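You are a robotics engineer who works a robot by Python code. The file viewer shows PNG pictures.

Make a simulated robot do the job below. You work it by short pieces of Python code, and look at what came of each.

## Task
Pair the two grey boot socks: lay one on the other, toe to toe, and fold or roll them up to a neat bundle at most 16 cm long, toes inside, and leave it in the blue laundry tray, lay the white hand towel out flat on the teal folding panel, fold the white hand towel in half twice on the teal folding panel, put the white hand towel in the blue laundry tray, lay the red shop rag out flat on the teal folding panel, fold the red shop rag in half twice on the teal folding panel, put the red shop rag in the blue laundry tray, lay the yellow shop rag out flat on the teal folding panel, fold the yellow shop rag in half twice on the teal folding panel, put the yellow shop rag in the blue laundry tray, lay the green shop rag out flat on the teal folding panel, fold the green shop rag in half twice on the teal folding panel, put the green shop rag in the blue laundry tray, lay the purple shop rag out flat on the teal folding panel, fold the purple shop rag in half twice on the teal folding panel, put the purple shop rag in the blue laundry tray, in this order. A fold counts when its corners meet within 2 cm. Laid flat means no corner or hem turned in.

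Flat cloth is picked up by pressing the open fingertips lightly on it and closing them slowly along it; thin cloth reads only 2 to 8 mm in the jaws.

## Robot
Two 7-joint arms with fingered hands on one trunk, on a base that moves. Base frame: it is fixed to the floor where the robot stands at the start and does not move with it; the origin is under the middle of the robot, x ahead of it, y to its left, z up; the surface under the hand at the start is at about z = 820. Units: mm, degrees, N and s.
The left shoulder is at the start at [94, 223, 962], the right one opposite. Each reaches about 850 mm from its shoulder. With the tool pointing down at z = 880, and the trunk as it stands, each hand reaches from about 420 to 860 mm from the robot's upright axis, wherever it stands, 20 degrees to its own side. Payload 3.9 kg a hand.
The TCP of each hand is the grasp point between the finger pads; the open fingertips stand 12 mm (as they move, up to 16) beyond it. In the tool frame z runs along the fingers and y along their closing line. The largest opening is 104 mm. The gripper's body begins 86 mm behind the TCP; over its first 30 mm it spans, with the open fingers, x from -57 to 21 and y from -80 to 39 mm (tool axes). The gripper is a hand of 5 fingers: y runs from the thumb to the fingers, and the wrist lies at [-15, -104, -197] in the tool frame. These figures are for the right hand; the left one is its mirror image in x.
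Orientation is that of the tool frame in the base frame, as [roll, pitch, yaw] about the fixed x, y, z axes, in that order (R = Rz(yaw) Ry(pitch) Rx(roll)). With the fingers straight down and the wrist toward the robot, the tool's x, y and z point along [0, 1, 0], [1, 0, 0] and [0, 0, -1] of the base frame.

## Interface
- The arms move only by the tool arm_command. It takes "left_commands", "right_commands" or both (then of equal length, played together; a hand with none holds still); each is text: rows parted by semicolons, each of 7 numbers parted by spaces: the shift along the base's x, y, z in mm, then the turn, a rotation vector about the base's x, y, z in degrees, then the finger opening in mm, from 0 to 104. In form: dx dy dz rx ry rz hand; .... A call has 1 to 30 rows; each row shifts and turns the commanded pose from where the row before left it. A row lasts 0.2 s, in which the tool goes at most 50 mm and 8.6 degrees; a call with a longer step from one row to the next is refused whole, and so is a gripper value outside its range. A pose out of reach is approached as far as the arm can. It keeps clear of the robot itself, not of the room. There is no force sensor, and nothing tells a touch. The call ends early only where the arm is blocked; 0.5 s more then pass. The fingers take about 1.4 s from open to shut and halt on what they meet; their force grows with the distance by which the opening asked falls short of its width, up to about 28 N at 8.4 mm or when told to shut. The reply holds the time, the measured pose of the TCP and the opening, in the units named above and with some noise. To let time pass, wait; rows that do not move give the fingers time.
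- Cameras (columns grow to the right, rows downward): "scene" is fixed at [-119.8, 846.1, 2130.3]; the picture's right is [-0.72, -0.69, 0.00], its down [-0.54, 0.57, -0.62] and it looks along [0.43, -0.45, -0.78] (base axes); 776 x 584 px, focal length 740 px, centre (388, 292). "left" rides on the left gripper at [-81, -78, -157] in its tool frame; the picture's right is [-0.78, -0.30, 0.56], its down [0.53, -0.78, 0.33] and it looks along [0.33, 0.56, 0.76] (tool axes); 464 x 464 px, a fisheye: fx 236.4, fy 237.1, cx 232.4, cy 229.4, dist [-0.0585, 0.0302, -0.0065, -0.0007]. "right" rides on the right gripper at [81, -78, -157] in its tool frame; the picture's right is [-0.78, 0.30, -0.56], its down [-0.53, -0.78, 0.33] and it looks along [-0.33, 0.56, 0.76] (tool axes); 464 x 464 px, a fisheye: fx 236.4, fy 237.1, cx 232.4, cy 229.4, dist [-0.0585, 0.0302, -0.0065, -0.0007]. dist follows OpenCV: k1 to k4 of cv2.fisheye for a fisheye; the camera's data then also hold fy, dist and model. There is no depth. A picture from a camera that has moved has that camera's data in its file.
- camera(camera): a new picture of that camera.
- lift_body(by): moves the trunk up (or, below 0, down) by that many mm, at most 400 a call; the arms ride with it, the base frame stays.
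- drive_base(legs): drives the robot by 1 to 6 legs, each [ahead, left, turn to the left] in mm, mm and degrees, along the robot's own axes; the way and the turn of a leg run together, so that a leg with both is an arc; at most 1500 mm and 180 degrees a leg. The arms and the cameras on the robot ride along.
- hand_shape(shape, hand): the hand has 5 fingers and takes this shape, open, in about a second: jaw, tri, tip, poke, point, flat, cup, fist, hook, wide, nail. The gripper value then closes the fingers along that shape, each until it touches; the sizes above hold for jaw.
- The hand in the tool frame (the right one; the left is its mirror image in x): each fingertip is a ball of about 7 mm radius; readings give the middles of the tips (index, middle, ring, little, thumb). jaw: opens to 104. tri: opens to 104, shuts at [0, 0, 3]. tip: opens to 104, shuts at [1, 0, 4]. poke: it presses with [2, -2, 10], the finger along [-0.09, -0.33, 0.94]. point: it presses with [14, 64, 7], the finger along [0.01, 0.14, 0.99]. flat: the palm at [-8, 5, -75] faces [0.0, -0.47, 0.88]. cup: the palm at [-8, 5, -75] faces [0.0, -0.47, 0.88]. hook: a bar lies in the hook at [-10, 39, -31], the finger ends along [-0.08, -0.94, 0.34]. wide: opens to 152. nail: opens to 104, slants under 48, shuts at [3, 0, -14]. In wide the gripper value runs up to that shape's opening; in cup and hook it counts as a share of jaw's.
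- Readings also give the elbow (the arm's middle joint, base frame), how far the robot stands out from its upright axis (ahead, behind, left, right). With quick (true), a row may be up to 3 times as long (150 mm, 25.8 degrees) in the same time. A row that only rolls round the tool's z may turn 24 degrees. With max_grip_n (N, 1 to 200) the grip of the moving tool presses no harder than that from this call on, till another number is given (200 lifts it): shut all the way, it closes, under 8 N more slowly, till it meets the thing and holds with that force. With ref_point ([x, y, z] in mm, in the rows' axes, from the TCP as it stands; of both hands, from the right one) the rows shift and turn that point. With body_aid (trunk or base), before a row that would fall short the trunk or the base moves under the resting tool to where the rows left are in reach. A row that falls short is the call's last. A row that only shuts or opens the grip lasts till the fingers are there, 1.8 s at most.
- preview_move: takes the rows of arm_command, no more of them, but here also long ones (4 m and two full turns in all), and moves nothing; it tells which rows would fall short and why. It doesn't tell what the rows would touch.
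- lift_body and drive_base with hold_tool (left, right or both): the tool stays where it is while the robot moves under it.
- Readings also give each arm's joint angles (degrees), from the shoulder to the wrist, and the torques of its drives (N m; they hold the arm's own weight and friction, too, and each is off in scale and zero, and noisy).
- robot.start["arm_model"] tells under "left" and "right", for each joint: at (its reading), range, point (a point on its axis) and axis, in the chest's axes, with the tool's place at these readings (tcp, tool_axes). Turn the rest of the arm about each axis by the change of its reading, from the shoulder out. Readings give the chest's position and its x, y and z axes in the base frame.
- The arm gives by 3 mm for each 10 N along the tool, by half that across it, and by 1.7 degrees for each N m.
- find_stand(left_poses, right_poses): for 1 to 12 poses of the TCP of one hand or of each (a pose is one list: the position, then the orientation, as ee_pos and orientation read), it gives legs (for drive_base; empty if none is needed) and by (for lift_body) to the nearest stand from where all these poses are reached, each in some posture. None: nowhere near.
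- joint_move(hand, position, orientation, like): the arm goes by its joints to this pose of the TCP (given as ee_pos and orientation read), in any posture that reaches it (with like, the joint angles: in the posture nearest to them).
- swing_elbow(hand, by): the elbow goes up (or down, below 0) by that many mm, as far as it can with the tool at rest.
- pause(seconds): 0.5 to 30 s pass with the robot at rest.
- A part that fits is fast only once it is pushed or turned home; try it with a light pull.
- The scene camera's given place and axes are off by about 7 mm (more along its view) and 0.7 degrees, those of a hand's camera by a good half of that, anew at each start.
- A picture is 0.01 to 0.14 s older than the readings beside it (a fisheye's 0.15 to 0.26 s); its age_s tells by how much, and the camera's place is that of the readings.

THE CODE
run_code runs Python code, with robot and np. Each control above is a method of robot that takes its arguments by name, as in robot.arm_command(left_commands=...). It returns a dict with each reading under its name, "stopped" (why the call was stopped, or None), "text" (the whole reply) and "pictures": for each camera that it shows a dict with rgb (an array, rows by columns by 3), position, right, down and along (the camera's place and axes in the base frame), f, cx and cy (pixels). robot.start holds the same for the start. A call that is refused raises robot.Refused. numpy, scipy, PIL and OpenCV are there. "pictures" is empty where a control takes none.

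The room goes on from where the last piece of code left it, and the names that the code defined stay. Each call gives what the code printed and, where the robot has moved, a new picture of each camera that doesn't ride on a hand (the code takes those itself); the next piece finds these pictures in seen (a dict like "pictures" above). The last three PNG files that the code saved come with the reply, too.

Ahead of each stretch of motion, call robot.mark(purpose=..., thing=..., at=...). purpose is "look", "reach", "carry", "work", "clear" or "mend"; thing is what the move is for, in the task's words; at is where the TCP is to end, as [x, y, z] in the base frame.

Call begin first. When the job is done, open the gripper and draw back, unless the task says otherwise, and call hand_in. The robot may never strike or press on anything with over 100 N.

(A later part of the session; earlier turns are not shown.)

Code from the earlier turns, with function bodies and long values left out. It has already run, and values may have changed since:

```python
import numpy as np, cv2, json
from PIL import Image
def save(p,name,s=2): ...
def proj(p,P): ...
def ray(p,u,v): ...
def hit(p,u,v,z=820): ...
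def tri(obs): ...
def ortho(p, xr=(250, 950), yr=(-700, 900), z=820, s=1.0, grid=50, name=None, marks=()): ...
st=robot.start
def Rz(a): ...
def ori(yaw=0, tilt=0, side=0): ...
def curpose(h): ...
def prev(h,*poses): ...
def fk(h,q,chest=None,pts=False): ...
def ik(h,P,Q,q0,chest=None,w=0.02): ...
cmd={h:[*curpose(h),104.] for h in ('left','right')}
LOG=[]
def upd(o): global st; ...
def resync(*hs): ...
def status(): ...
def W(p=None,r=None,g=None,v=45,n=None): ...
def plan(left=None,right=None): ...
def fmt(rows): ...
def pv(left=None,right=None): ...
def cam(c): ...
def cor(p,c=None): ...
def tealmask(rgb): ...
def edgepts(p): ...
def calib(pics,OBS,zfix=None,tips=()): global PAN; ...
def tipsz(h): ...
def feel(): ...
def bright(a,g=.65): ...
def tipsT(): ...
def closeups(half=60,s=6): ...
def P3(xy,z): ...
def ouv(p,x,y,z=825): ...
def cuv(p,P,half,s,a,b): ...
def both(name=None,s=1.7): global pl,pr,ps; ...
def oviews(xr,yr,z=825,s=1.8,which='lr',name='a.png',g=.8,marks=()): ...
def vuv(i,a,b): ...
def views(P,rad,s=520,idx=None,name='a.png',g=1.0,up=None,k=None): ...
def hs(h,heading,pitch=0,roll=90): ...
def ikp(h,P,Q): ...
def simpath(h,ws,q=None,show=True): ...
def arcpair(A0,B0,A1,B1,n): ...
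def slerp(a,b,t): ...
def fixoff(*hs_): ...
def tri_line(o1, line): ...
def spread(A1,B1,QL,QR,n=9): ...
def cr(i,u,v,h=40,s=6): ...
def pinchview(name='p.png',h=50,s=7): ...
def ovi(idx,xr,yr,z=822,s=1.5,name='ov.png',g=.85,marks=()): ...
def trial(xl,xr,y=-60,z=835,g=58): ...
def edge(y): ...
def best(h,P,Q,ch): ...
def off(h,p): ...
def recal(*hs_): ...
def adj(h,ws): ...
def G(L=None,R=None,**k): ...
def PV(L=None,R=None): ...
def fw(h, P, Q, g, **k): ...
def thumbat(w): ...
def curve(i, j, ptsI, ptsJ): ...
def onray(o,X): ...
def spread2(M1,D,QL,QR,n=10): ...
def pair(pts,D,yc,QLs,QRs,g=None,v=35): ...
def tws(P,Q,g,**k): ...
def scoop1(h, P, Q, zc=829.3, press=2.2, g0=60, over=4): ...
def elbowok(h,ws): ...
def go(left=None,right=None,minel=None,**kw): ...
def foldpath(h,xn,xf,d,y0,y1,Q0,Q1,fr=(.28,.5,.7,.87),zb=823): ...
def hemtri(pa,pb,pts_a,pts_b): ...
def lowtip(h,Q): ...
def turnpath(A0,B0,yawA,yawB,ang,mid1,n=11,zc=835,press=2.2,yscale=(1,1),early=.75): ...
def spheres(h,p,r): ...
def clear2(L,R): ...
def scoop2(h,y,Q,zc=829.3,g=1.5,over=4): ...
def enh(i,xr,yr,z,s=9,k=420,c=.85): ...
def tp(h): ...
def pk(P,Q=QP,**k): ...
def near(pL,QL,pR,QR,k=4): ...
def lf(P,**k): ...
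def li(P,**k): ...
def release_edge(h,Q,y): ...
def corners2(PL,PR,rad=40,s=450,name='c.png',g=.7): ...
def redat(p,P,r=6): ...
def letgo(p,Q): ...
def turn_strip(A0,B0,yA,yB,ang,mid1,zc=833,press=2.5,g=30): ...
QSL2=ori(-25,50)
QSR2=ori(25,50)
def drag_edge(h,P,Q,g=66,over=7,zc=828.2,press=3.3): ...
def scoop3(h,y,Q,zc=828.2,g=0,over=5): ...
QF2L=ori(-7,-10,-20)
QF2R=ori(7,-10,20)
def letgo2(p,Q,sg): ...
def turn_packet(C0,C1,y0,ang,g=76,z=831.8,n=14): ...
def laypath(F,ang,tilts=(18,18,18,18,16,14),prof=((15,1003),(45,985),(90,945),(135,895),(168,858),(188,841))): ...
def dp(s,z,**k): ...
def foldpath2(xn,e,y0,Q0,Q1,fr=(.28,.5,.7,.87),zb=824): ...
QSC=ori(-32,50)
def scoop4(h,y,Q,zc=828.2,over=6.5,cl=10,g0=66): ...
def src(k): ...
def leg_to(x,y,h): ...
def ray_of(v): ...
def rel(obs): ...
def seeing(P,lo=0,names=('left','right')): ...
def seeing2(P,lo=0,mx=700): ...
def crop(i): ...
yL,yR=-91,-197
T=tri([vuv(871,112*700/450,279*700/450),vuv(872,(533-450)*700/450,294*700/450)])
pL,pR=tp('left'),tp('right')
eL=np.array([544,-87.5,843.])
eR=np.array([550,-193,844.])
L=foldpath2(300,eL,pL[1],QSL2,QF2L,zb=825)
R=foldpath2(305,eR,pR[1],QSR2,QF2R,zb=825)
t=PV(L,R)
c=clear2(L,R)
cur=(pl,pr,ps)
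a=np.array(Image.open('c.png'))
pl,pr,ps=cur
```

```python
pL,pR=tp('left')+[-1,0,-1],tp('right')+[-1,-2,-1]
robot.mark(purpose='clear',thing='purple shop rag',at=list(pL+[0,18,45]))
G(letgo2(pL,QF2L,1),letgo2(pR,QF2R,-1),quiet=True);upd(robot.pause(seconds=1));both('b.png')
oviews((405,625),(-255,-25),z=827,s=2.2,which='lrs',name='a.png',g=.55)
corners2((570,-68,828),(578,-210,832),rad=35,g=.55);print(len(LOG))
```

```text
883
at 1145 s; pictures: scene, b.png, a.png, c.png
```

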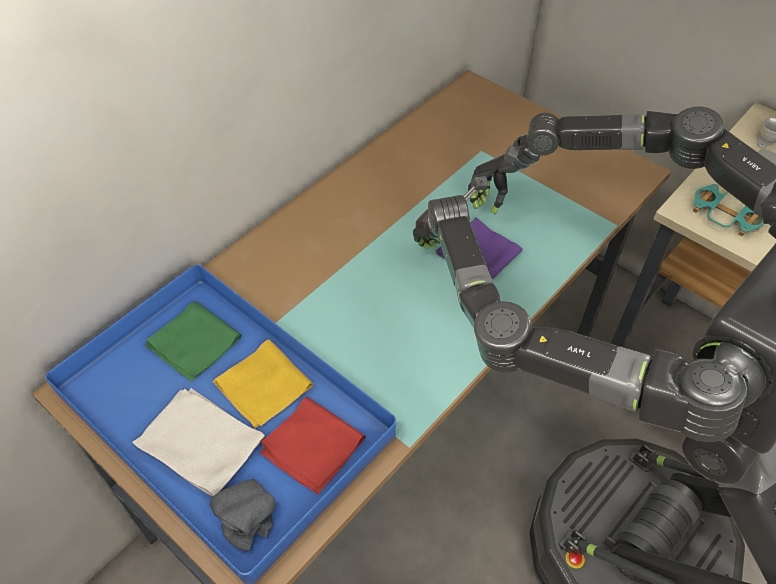

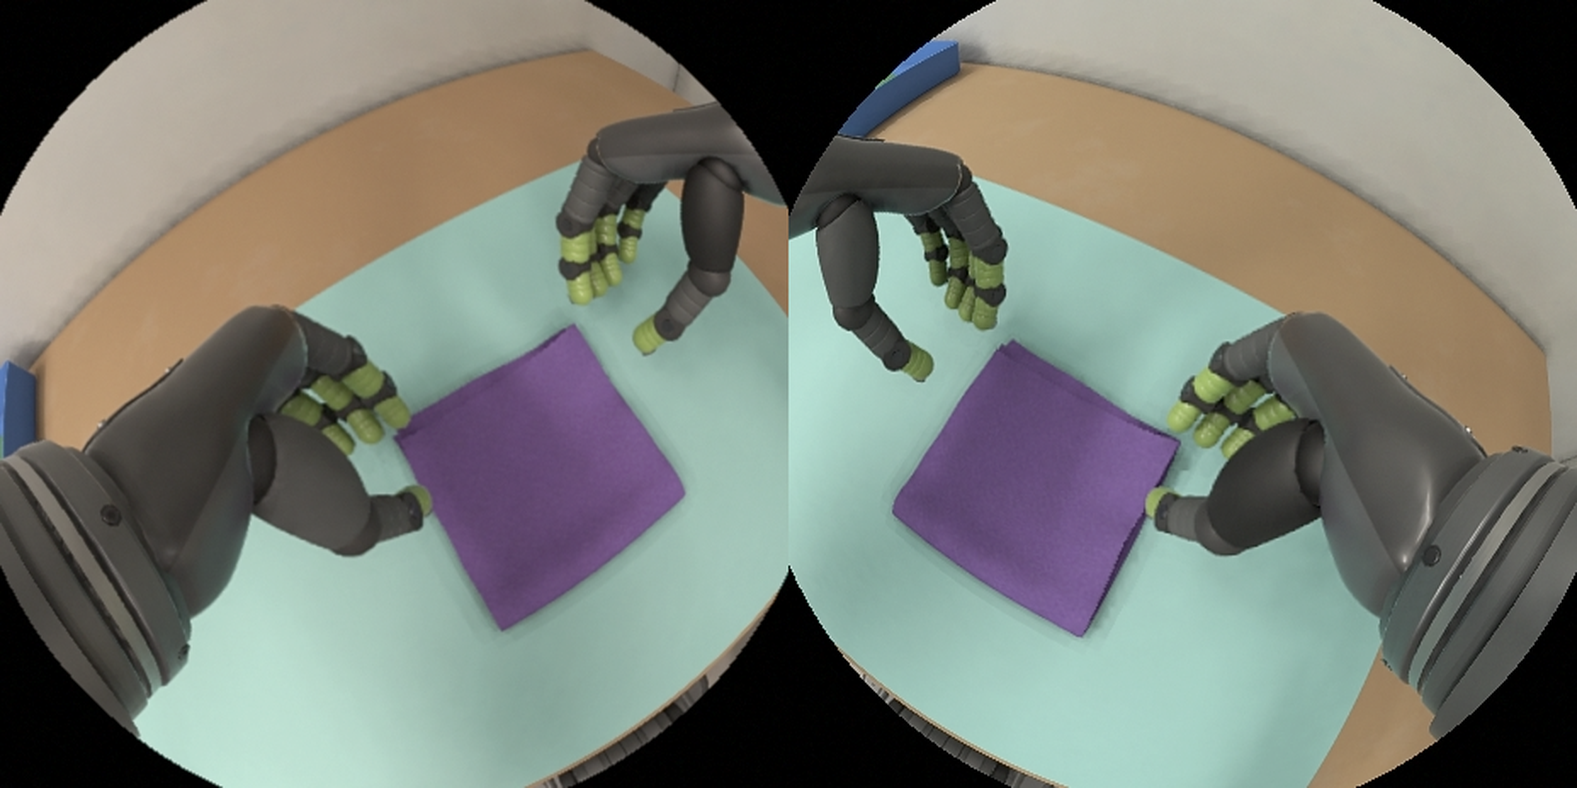

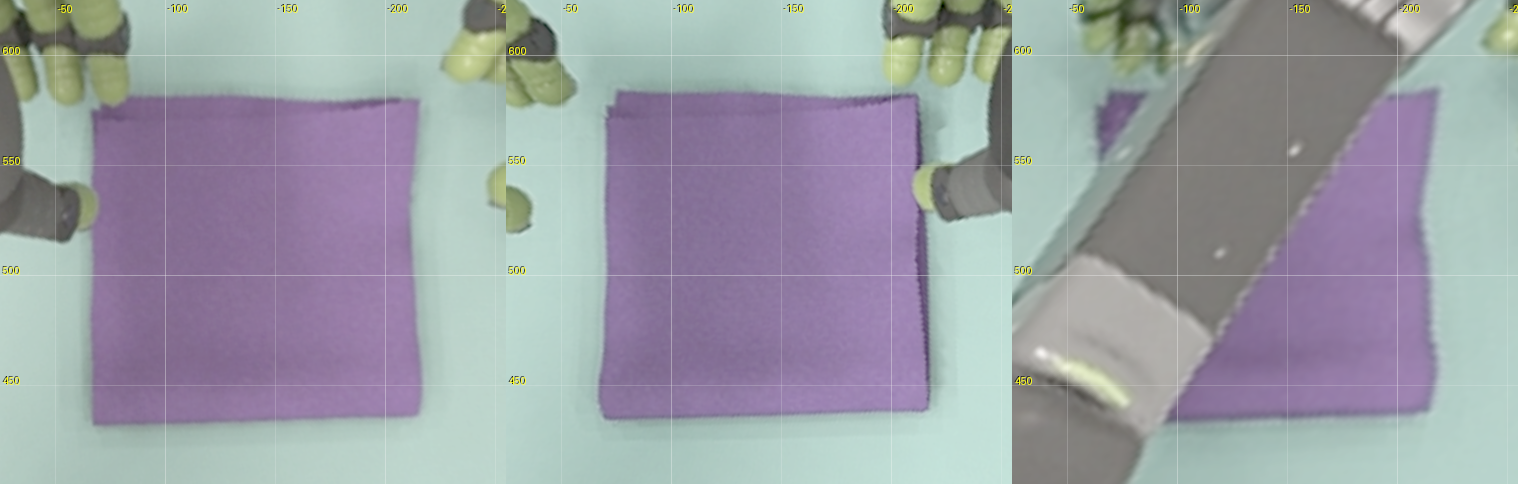

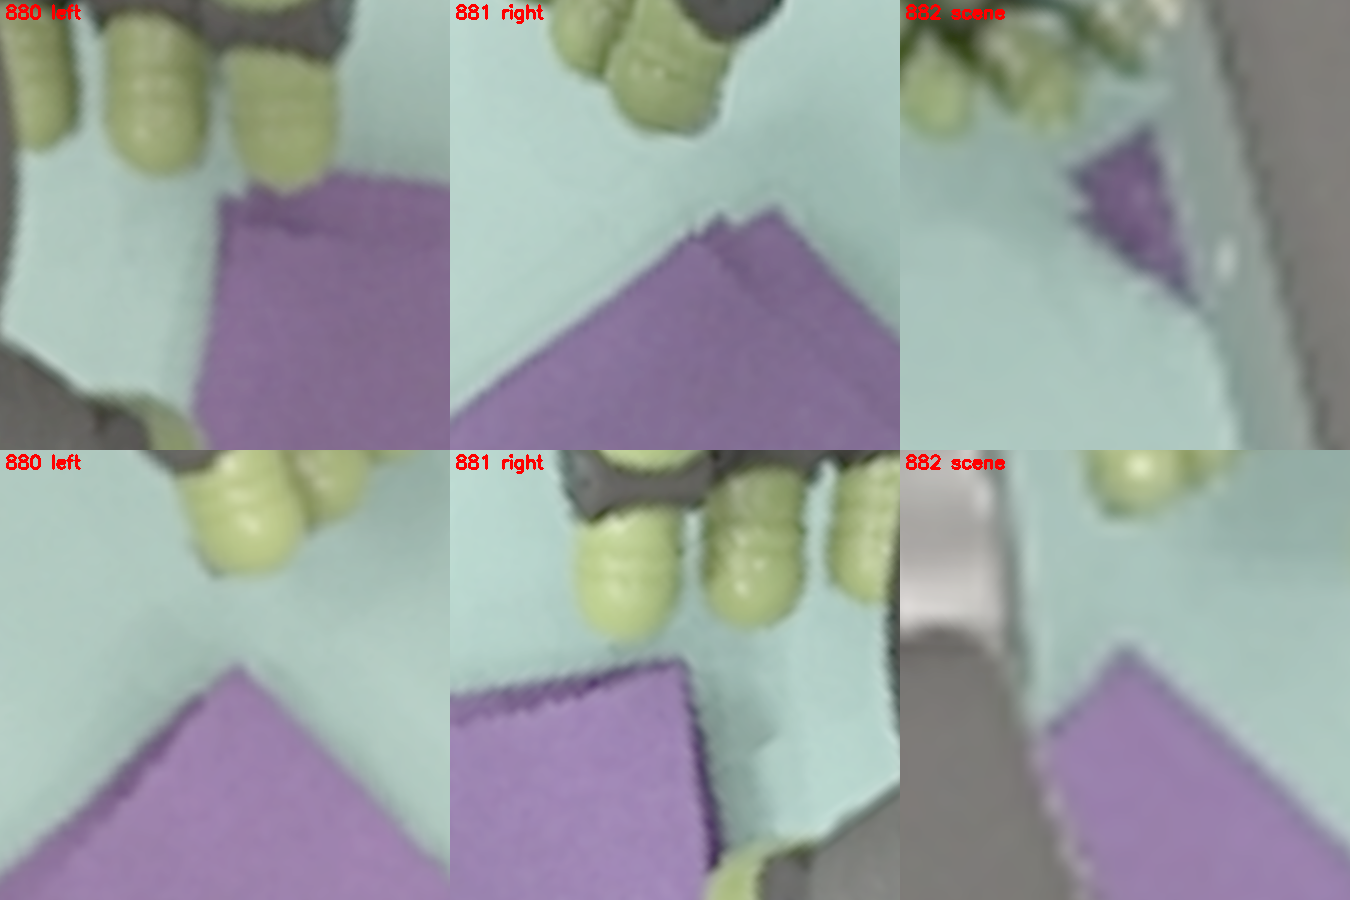

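```python
robot.mark(purpose='reach',thing='purple shop rag',at=[507,-141,831])
C0=np.array([507,-141.]);C1=np.array([383,-63.])
a,b,c=turn_packet(C0,C1,-80,103,g=66,z=831.3)
R=[W([505,-305,925],ori(10,5,8),40,n=4),W([470,-385,950],ori(10,20),50,n=4)]
t=PV(a+b+c,R);cc=clear2(a+b+c,R);print(t,cc);assert cc[0]>30 and t=='every row is in reach'
G(a,R,quiet=True);recal()
b=[W([*C0,839],ori(-80,.9),n=2),W([*C0,831.3],ori(-80,.9),n=2)]
G(b,None,quiet=True);feel()
robot.mark(purpose='carry',thing='purple shop rag',at=[383,-63,831])
c=[W([*(C0+(C1-C0)*k/14),831.5],ori(-80+103*k/14,.9),66+3.5*(1+(k-1)//5),n=1) for k in range(1,15)]
G(c,None,quiet=True);feel();both('b.png')
oviews((275,525),(-193,67),z=826,s=2.4,which='ls',name='a.png',g=.55)
```

```text
left maxerr 0 min elbow z 992 min wrist z 1029 q [63, 21, -74, 101, 25, -101, 90] elbow [181.0, 193.0, 992.0] wrist [280.0, -90.0, 1029.0]
right maxerr 0 min elbow z 1160 min wrist z 1093 q [105, 59, -112, 106, 39, -37, 68] elbow [89.0, -624.0, 1172.0] wrist [309.0, -429.0, 1101.0]
every row is in reach (61, 0)
left cmdz 830.7 z 833.0 tips [823.3 823.  826.2 839.8 822.2] gap 64.0 tq [16.6, -0.82, 2.57, 2.5, 0.14, 0.22, -0.05]
right cmdz 950.9 z 951.2 tips [952.  951.4 954.7 967.4 930.6] gap 49.9 tq [11.4, -1.55, 7.94, -1.28, -0.64, 0.31, -0.1]
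left cmdz 829.7 z 833.5 tips [823.1 822.7 826.8 841.2 823.2] gap 77.7 tq [10.33, 0.74, 2.85, 2.18, 0.37, -0.31, -0.01]
right cmdz 950.9 z 950.7 tips [951.5 950.9 954.2 966.9 930.1] gap 49.9 tq [12.33, -1.79, 8.32, -0.76, -0.64, 0.23, 0.02]
at 1153 s; pictures: scene, b.png, a.png
```

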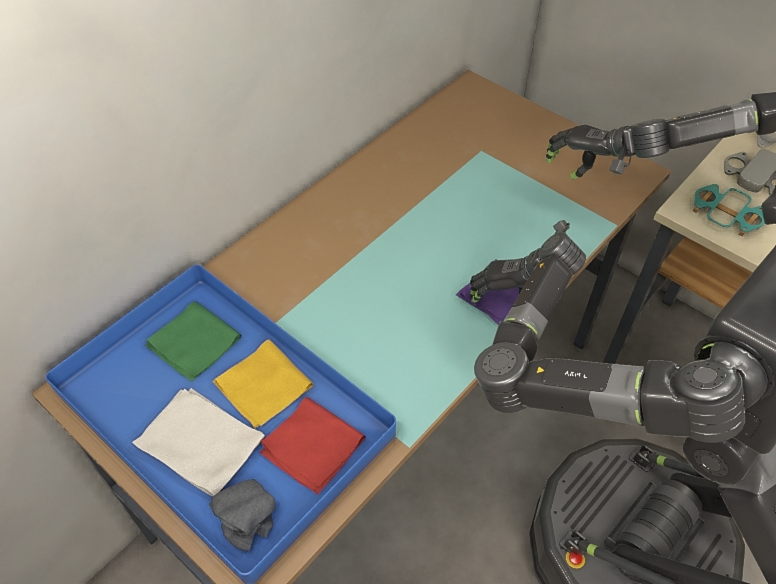

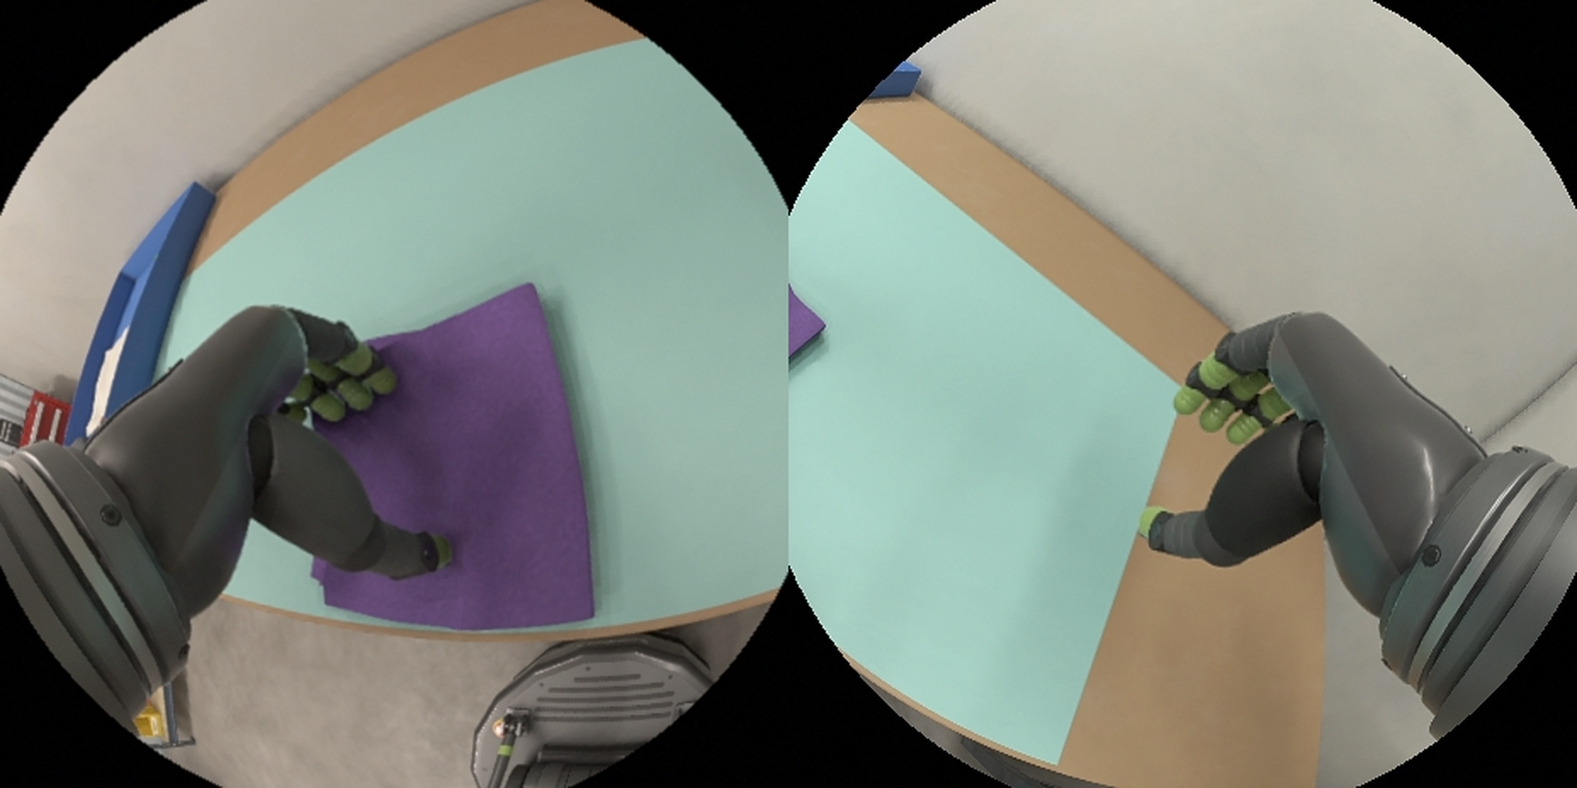

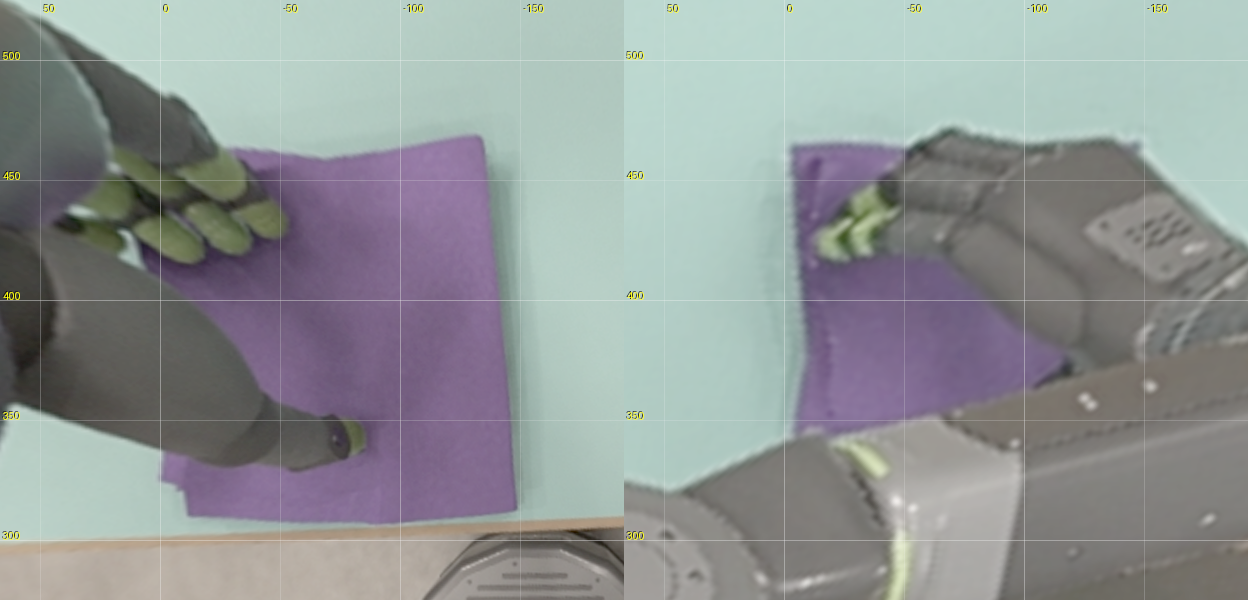

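```python
views((325,-30,826),55,s=760,name='c.png',g=.5,k=2,idx=[len(LOG)-3,len(LOG)-1]);print(len(LOG),tipsz('left').round(1))
```

```text
886 [[429.9 -52.9 830.1]
 [424.  -37.3 829.7]
 [418.5 -22.  833.8]
 [411.9  -6.  848.2]
 [341.7 -84.  830.2]]
at 1153 s; pictures: c.png
```

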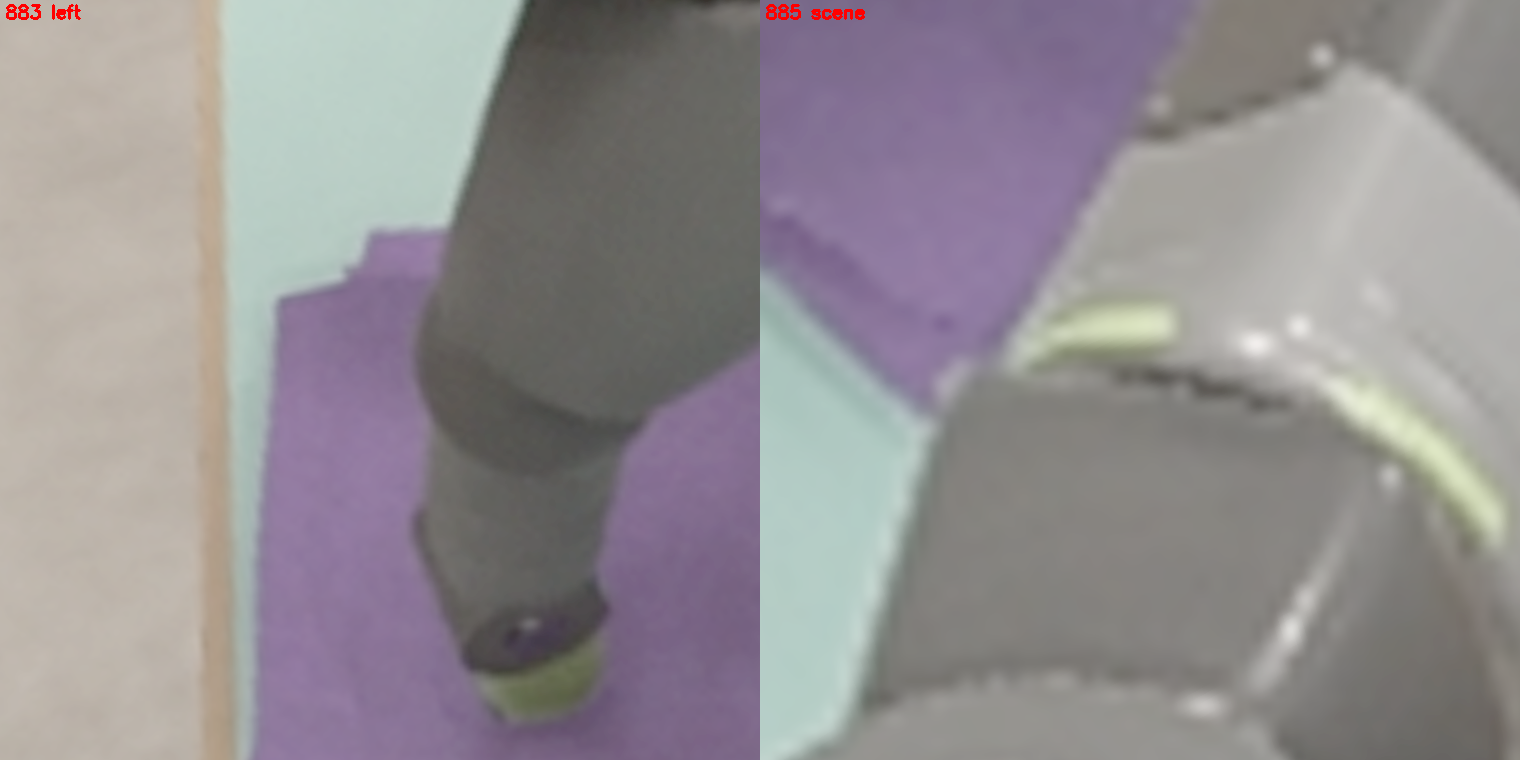

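```python
robot.mark(purpose='mend',thing='purple shop rag',at=[388,-61,832])
Q0=cmd['left'][1];u=Q0.apply([0,1,0]);p0=tp('left')
G([W(p0+u*5.5+[0,0,.8],Q0,65,n=3),W(n=1)],None,quiet=True);both();i1=len(LOG)-3;print(tipsz('left').round(1))
robot.mark(purpose='reach',thing='purple shop rag',at=[293,-18,833])
yL=-31;pL=tp('left')
L=[W(pL+[0,3,28],Q0,n=2),fw('left',[352,yL+2,897],ori(-5,22),68,n=5),fw('left',[edge(yL)+30,yL+3,884],ori(-27,43),72,n=4),fw('left',[edge(yL)+36,yL,856],QSC,76,n=2)]
t=PV(L,None);assert t=='every row is in reach'
G(L[:1],None,quiet=True);both();i2=len(LOG)-3
views((325,-30,826),55,s=520,name='c.png',g=.5,k=3,idx=[883,i1,i2])
oviews((275,525),(-193,67),z=826,s=2.4,which='ls',name='a.png',g=.55)
```

```text
[[416.  -56.4 831.2]
 [409.3 -41.1 831.4]
 [400.1 -27.8 833.3]
 [396.1 -11.3 846.4]
 [360.8 -73.7 832.2]]
left maxerr 0 min elbow z 1010 min wrist z 868 q [49, 58, -98, 119, -69, -45, 123] elbow [38.0, 364.0, 1010.0] wrist [129.0, 112.0, 868.0]
at 1156 s; pictures: scene, c.png, a.png
```

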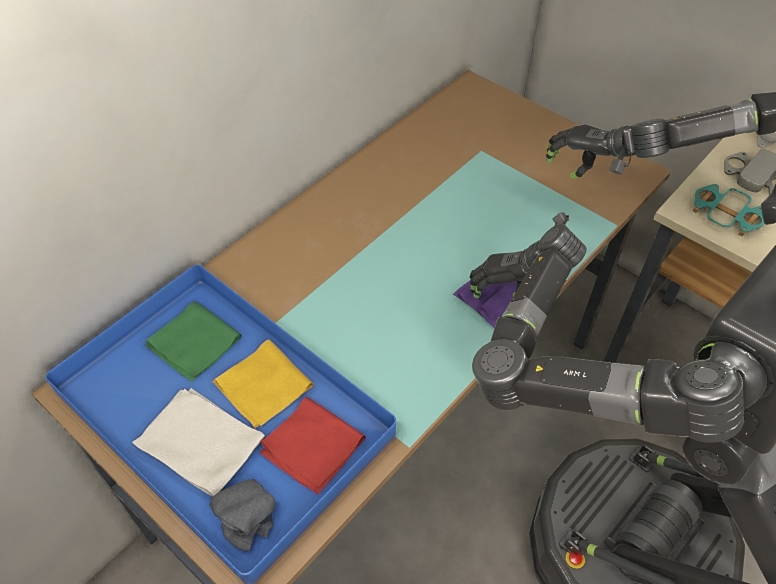

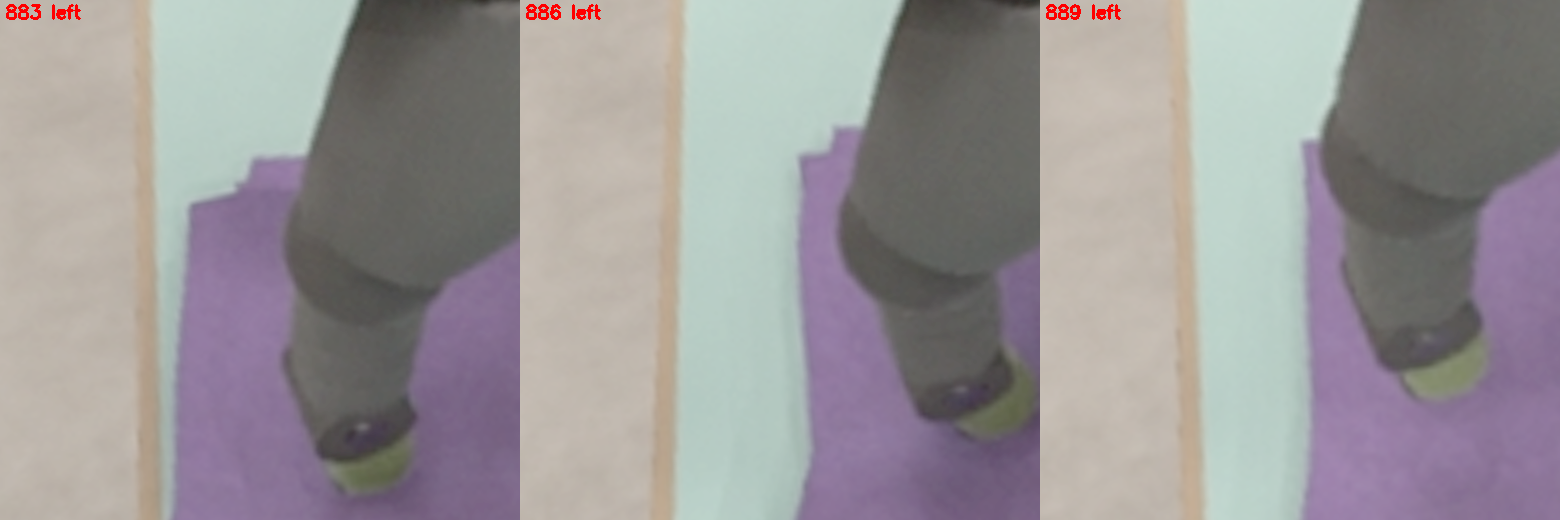

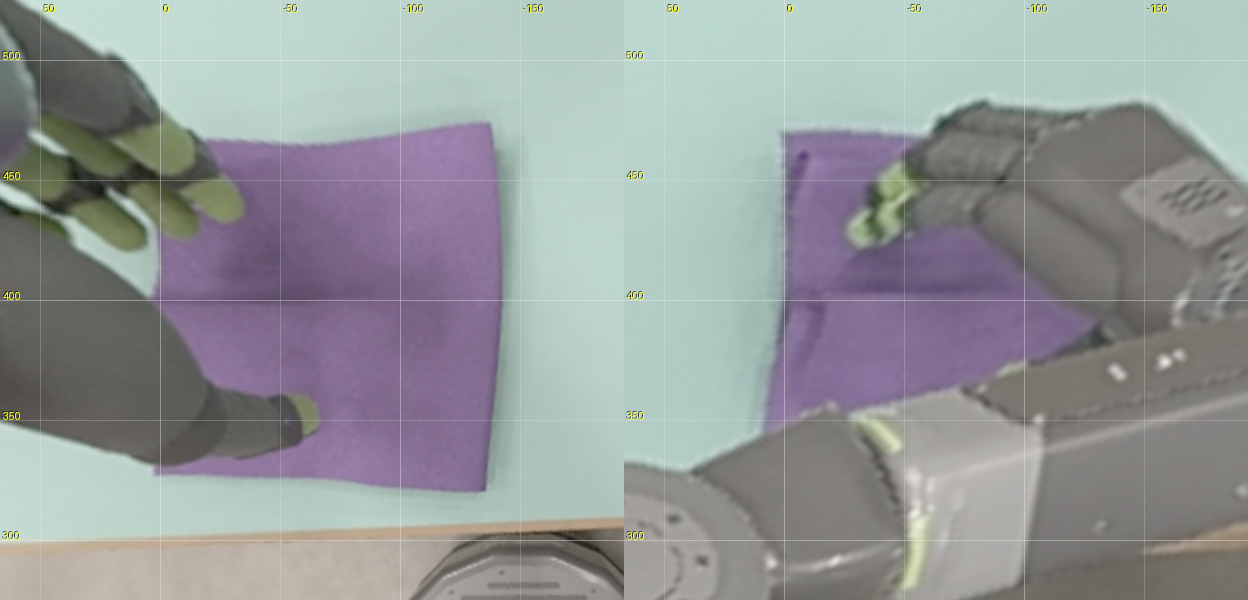

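```python
yL=-19
L=[fw('left',[358,yL+2,897],ori(-5,22),68,n=5),fw('left',[edge(yL)+33,yL+3,884],ori(-27,43),72,n=4),fw('left',[edge(yL)+42,yL,860],QSC,76,n=2)]
print([thumbat(w) for w in L],edge(10));t=PV(L,None);assert t=='every row is in reach'
G(L[:1],None,quiet=True);both();i1=len(LOG)-3
oviews((275,525),(-193,67),z=826,s=2.6,which='ls',name='b.png',g=.55)
G(L[1:],None,quiet=True);recal();both();print(tipsz('left').round(1)[:2])
oviews((275,525),(-193,67),z=826,s=2.2,which='s',name='a.png',g=.55)
views([332,2,826],35,s=520,name='c.png',g=.5,k=3,idx=[i1,len(LOG)-3,i1+2])
```

```text
[array([281.9, -12.9, 866.6]), array([273.5,  10.4, 825.6]), array([289.3,   9.7, 791.2])] 296.53
left maxerr 0 min elbow z 1017 min wrist z 872 q [49, 61, -96, 119, -70, -43, 126] elbow [31.0, 369.0, 1017.0] wrist [135.0, 124.0, 872.0]
[[335.1 -24.7 854. ]
 [344.1 -10.  854. ]]
at 1160 s; pictures: scene, b.png, a.png, c.png
```

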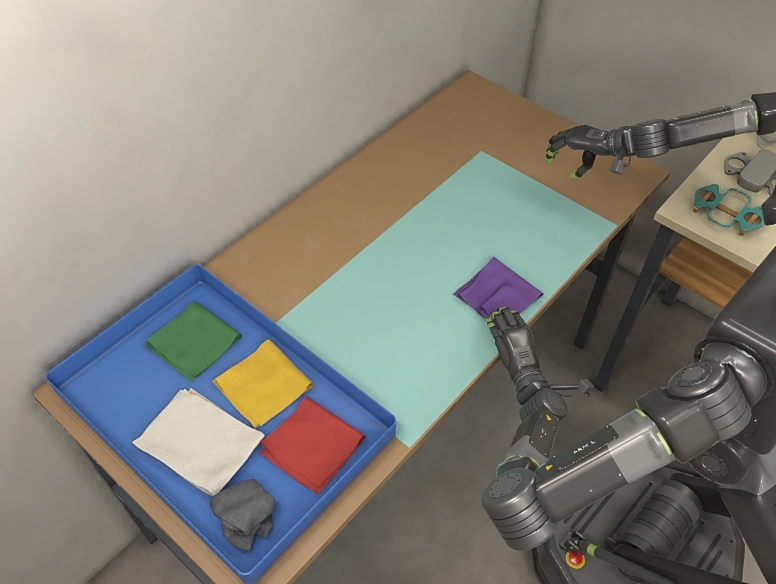

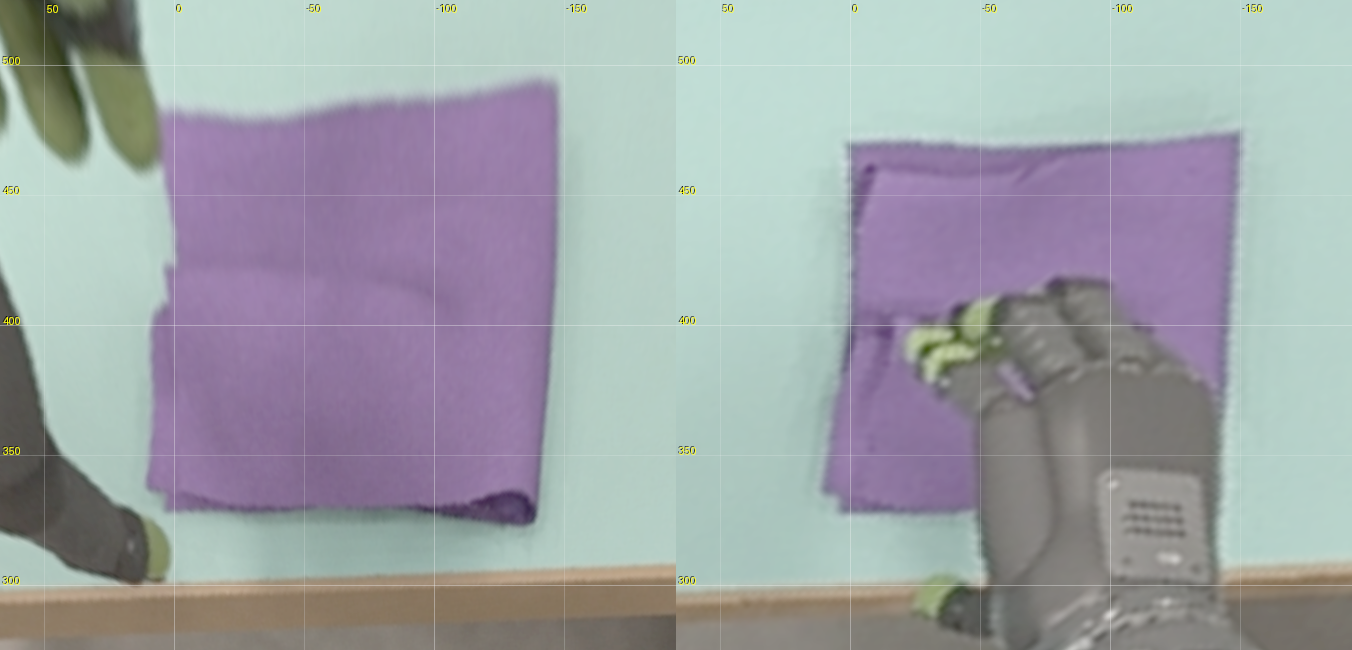

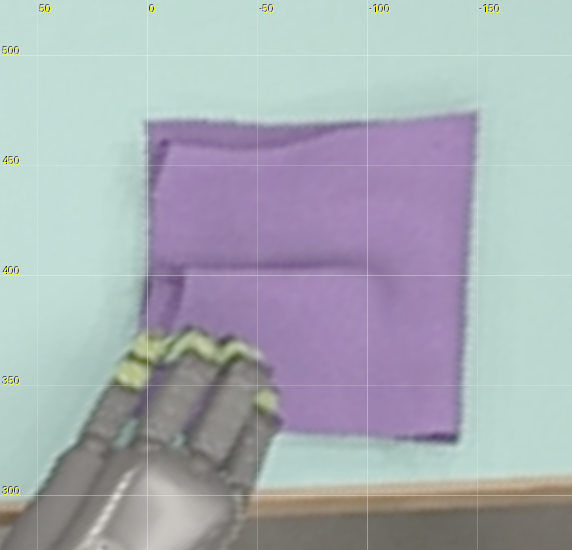

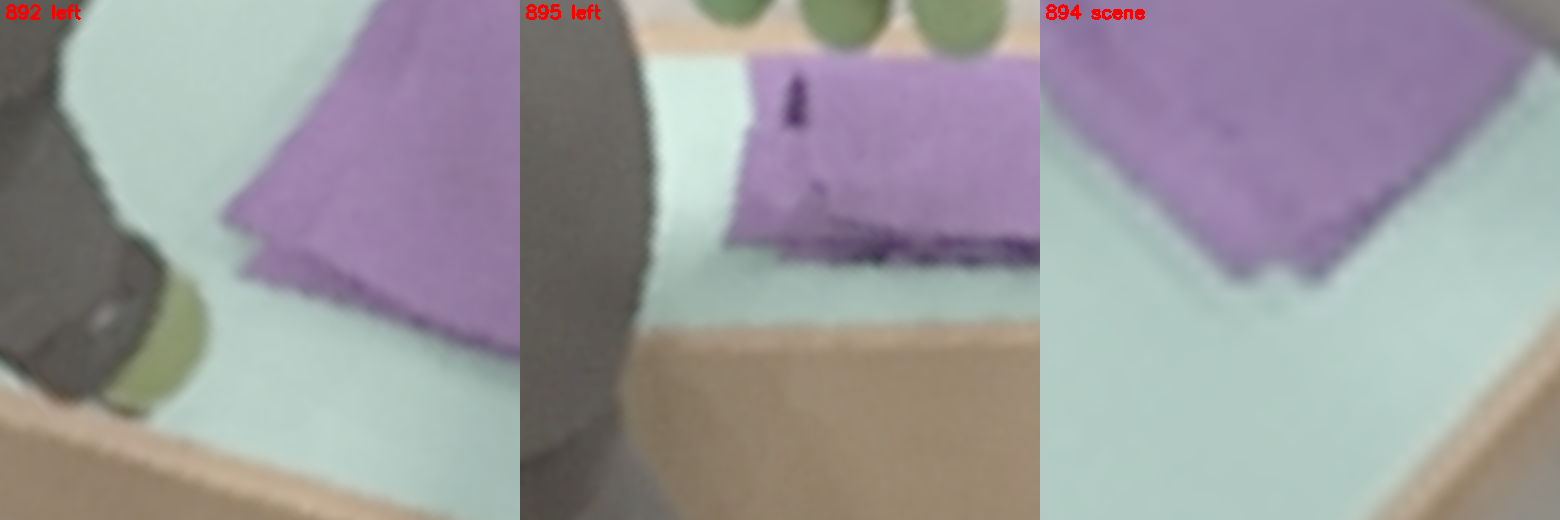

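```python
yL=-22
robot.mark(purpose='reach',thing='purple shop rag',at=[280,-8,797])
L=drag_edge('left',(358,yL),QSC,g=76,over=7,zc=830,press=3.2)
L[0]=fw('left',[358,yL,840],QSC,76,n=2);L[3]['n']=4
print([thumbat(w) for w in L if w['p'] is not None])
```

```text
[array([307.4,   6.7, 771.2]), array([307.4,   6.7, 758. ]), array([254.5,   6.7, 758. ])]
at 1160 s; pictures: none, as the robot has not moved
```

```python
L=[fw('left',[345,yL,842],QSC,76,n=2),fw('left',[357,yL,837],QSC,76,n=1),fw('left',[357,yL,826.8],QSC,76,n=2),W(n=1),fw('left',[edge(yL)+7,yL,826.8],QSC,76,n=4)]
t=PV(L,None);assert t=='every row is in reach'
G(L,None,quiet=True);both();feel();print(tipsz('left').round(1)[:2],edge(yL))
views([295,-15,824],40,s=700,idx=[len(LOG)-3,len(LOG)-1],name='c.png',g=.55,k=2)
oviews((275,525),(-193,67),z=826,s=2.2,which='s',name='a.png',g=.55)
```

```text
left maxerr 0 min elbow z 998 min wrist z 843 q [42, 60, -96, 118, -77, -47, 126] elbow [14.0, 367.0, 999.0] wrist [100.0, 121.0, 843.0]
left cmdz 796.4 z 798.0 tips [821.8 824.4 825.2 833.3 754.1] gap 77.6 tq [6.05, 6.0, 3.0, 4.05, -0.42, 0.05, 0.05]
right cmdz 950.9 z 952.2 tips [953.  952.5 955.7 968.5 931.6] gap 49.9 tq [11.98, -1.27, 8.08, -0.8, -0.64, 0.2, -0.05]
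[[302.1 -29.2 828.8]
 [311.4 -14.7 831.4]] 298.034
at 1162 s; pictures: scene, c.png, a.png
```

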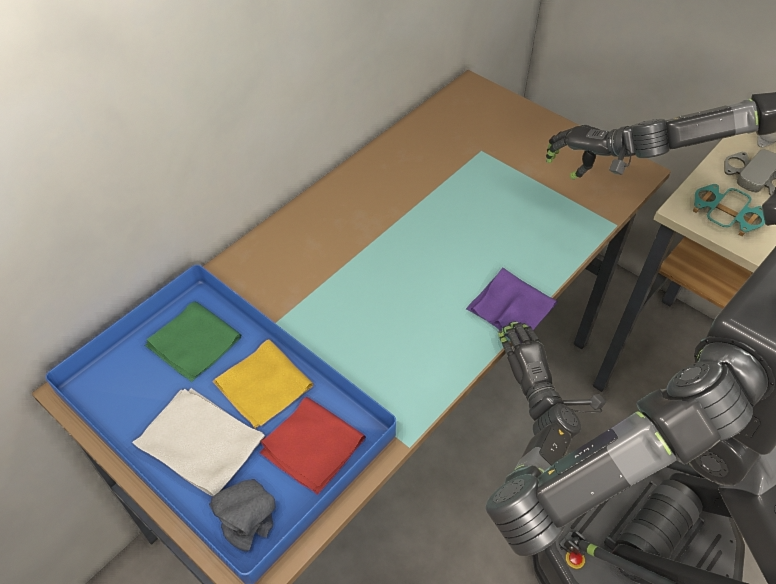

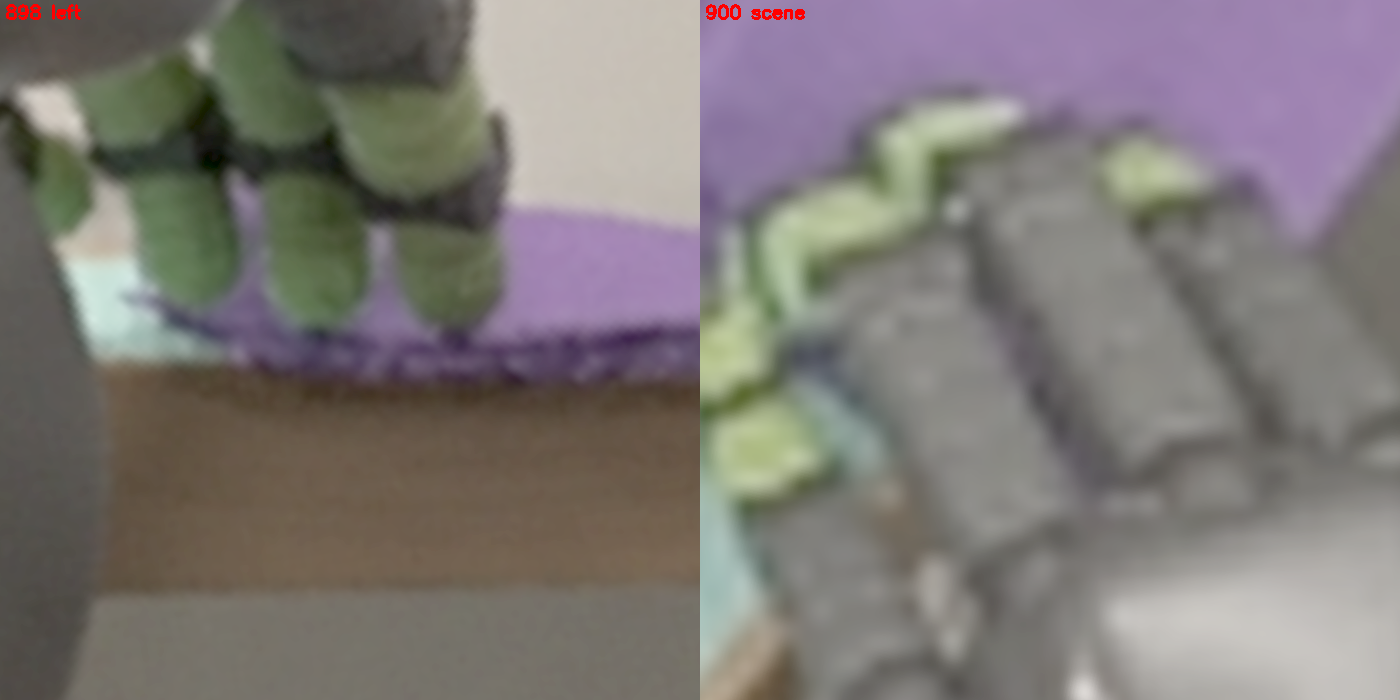

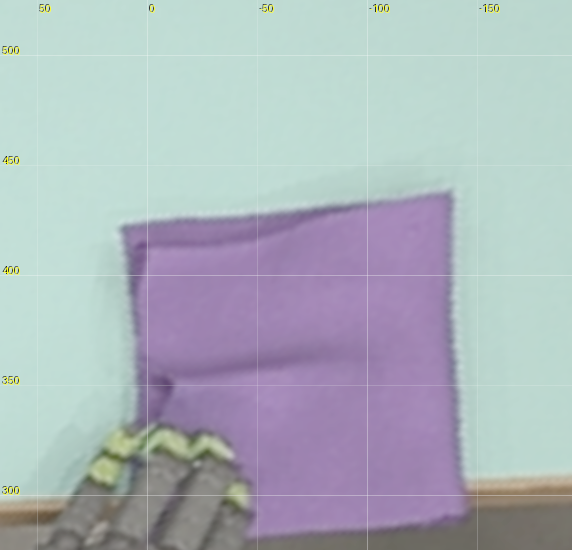

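```python
robot.mark(purpose='carry',thing='purple shop rag',at=[740,685,846])
L=scoop4('left',yL,QSC,zc=830.5,over=7,g0=76)
L+=[W(L[3]['p']+[18,-8,34],ori(-32,45),0,n=2)]
G(L,None,quiet=True);print(st['left_fingertips'],st['left_finger_gap']);both('b.png')
views(tp('left')+[10,-5,-10],45,s=600,idx=[len(LOG)-3,len(LOG)-1],name='c.png',g=.55,k=2)
oviews((690,930),(530,770),z=826,s=2.6,which='s',name='a.png',g=.8)
```

```text
[[-5.0, -1.4, 3.4], [10.3, -0.1, 3.9], [26.4, 0.3, -0.3], [42.5, 43.1, -12.1], [-1.1, -16.9, 1.2]] 4.6
at 1166 s; pictures: scene, b.png, c.png, a.png
```

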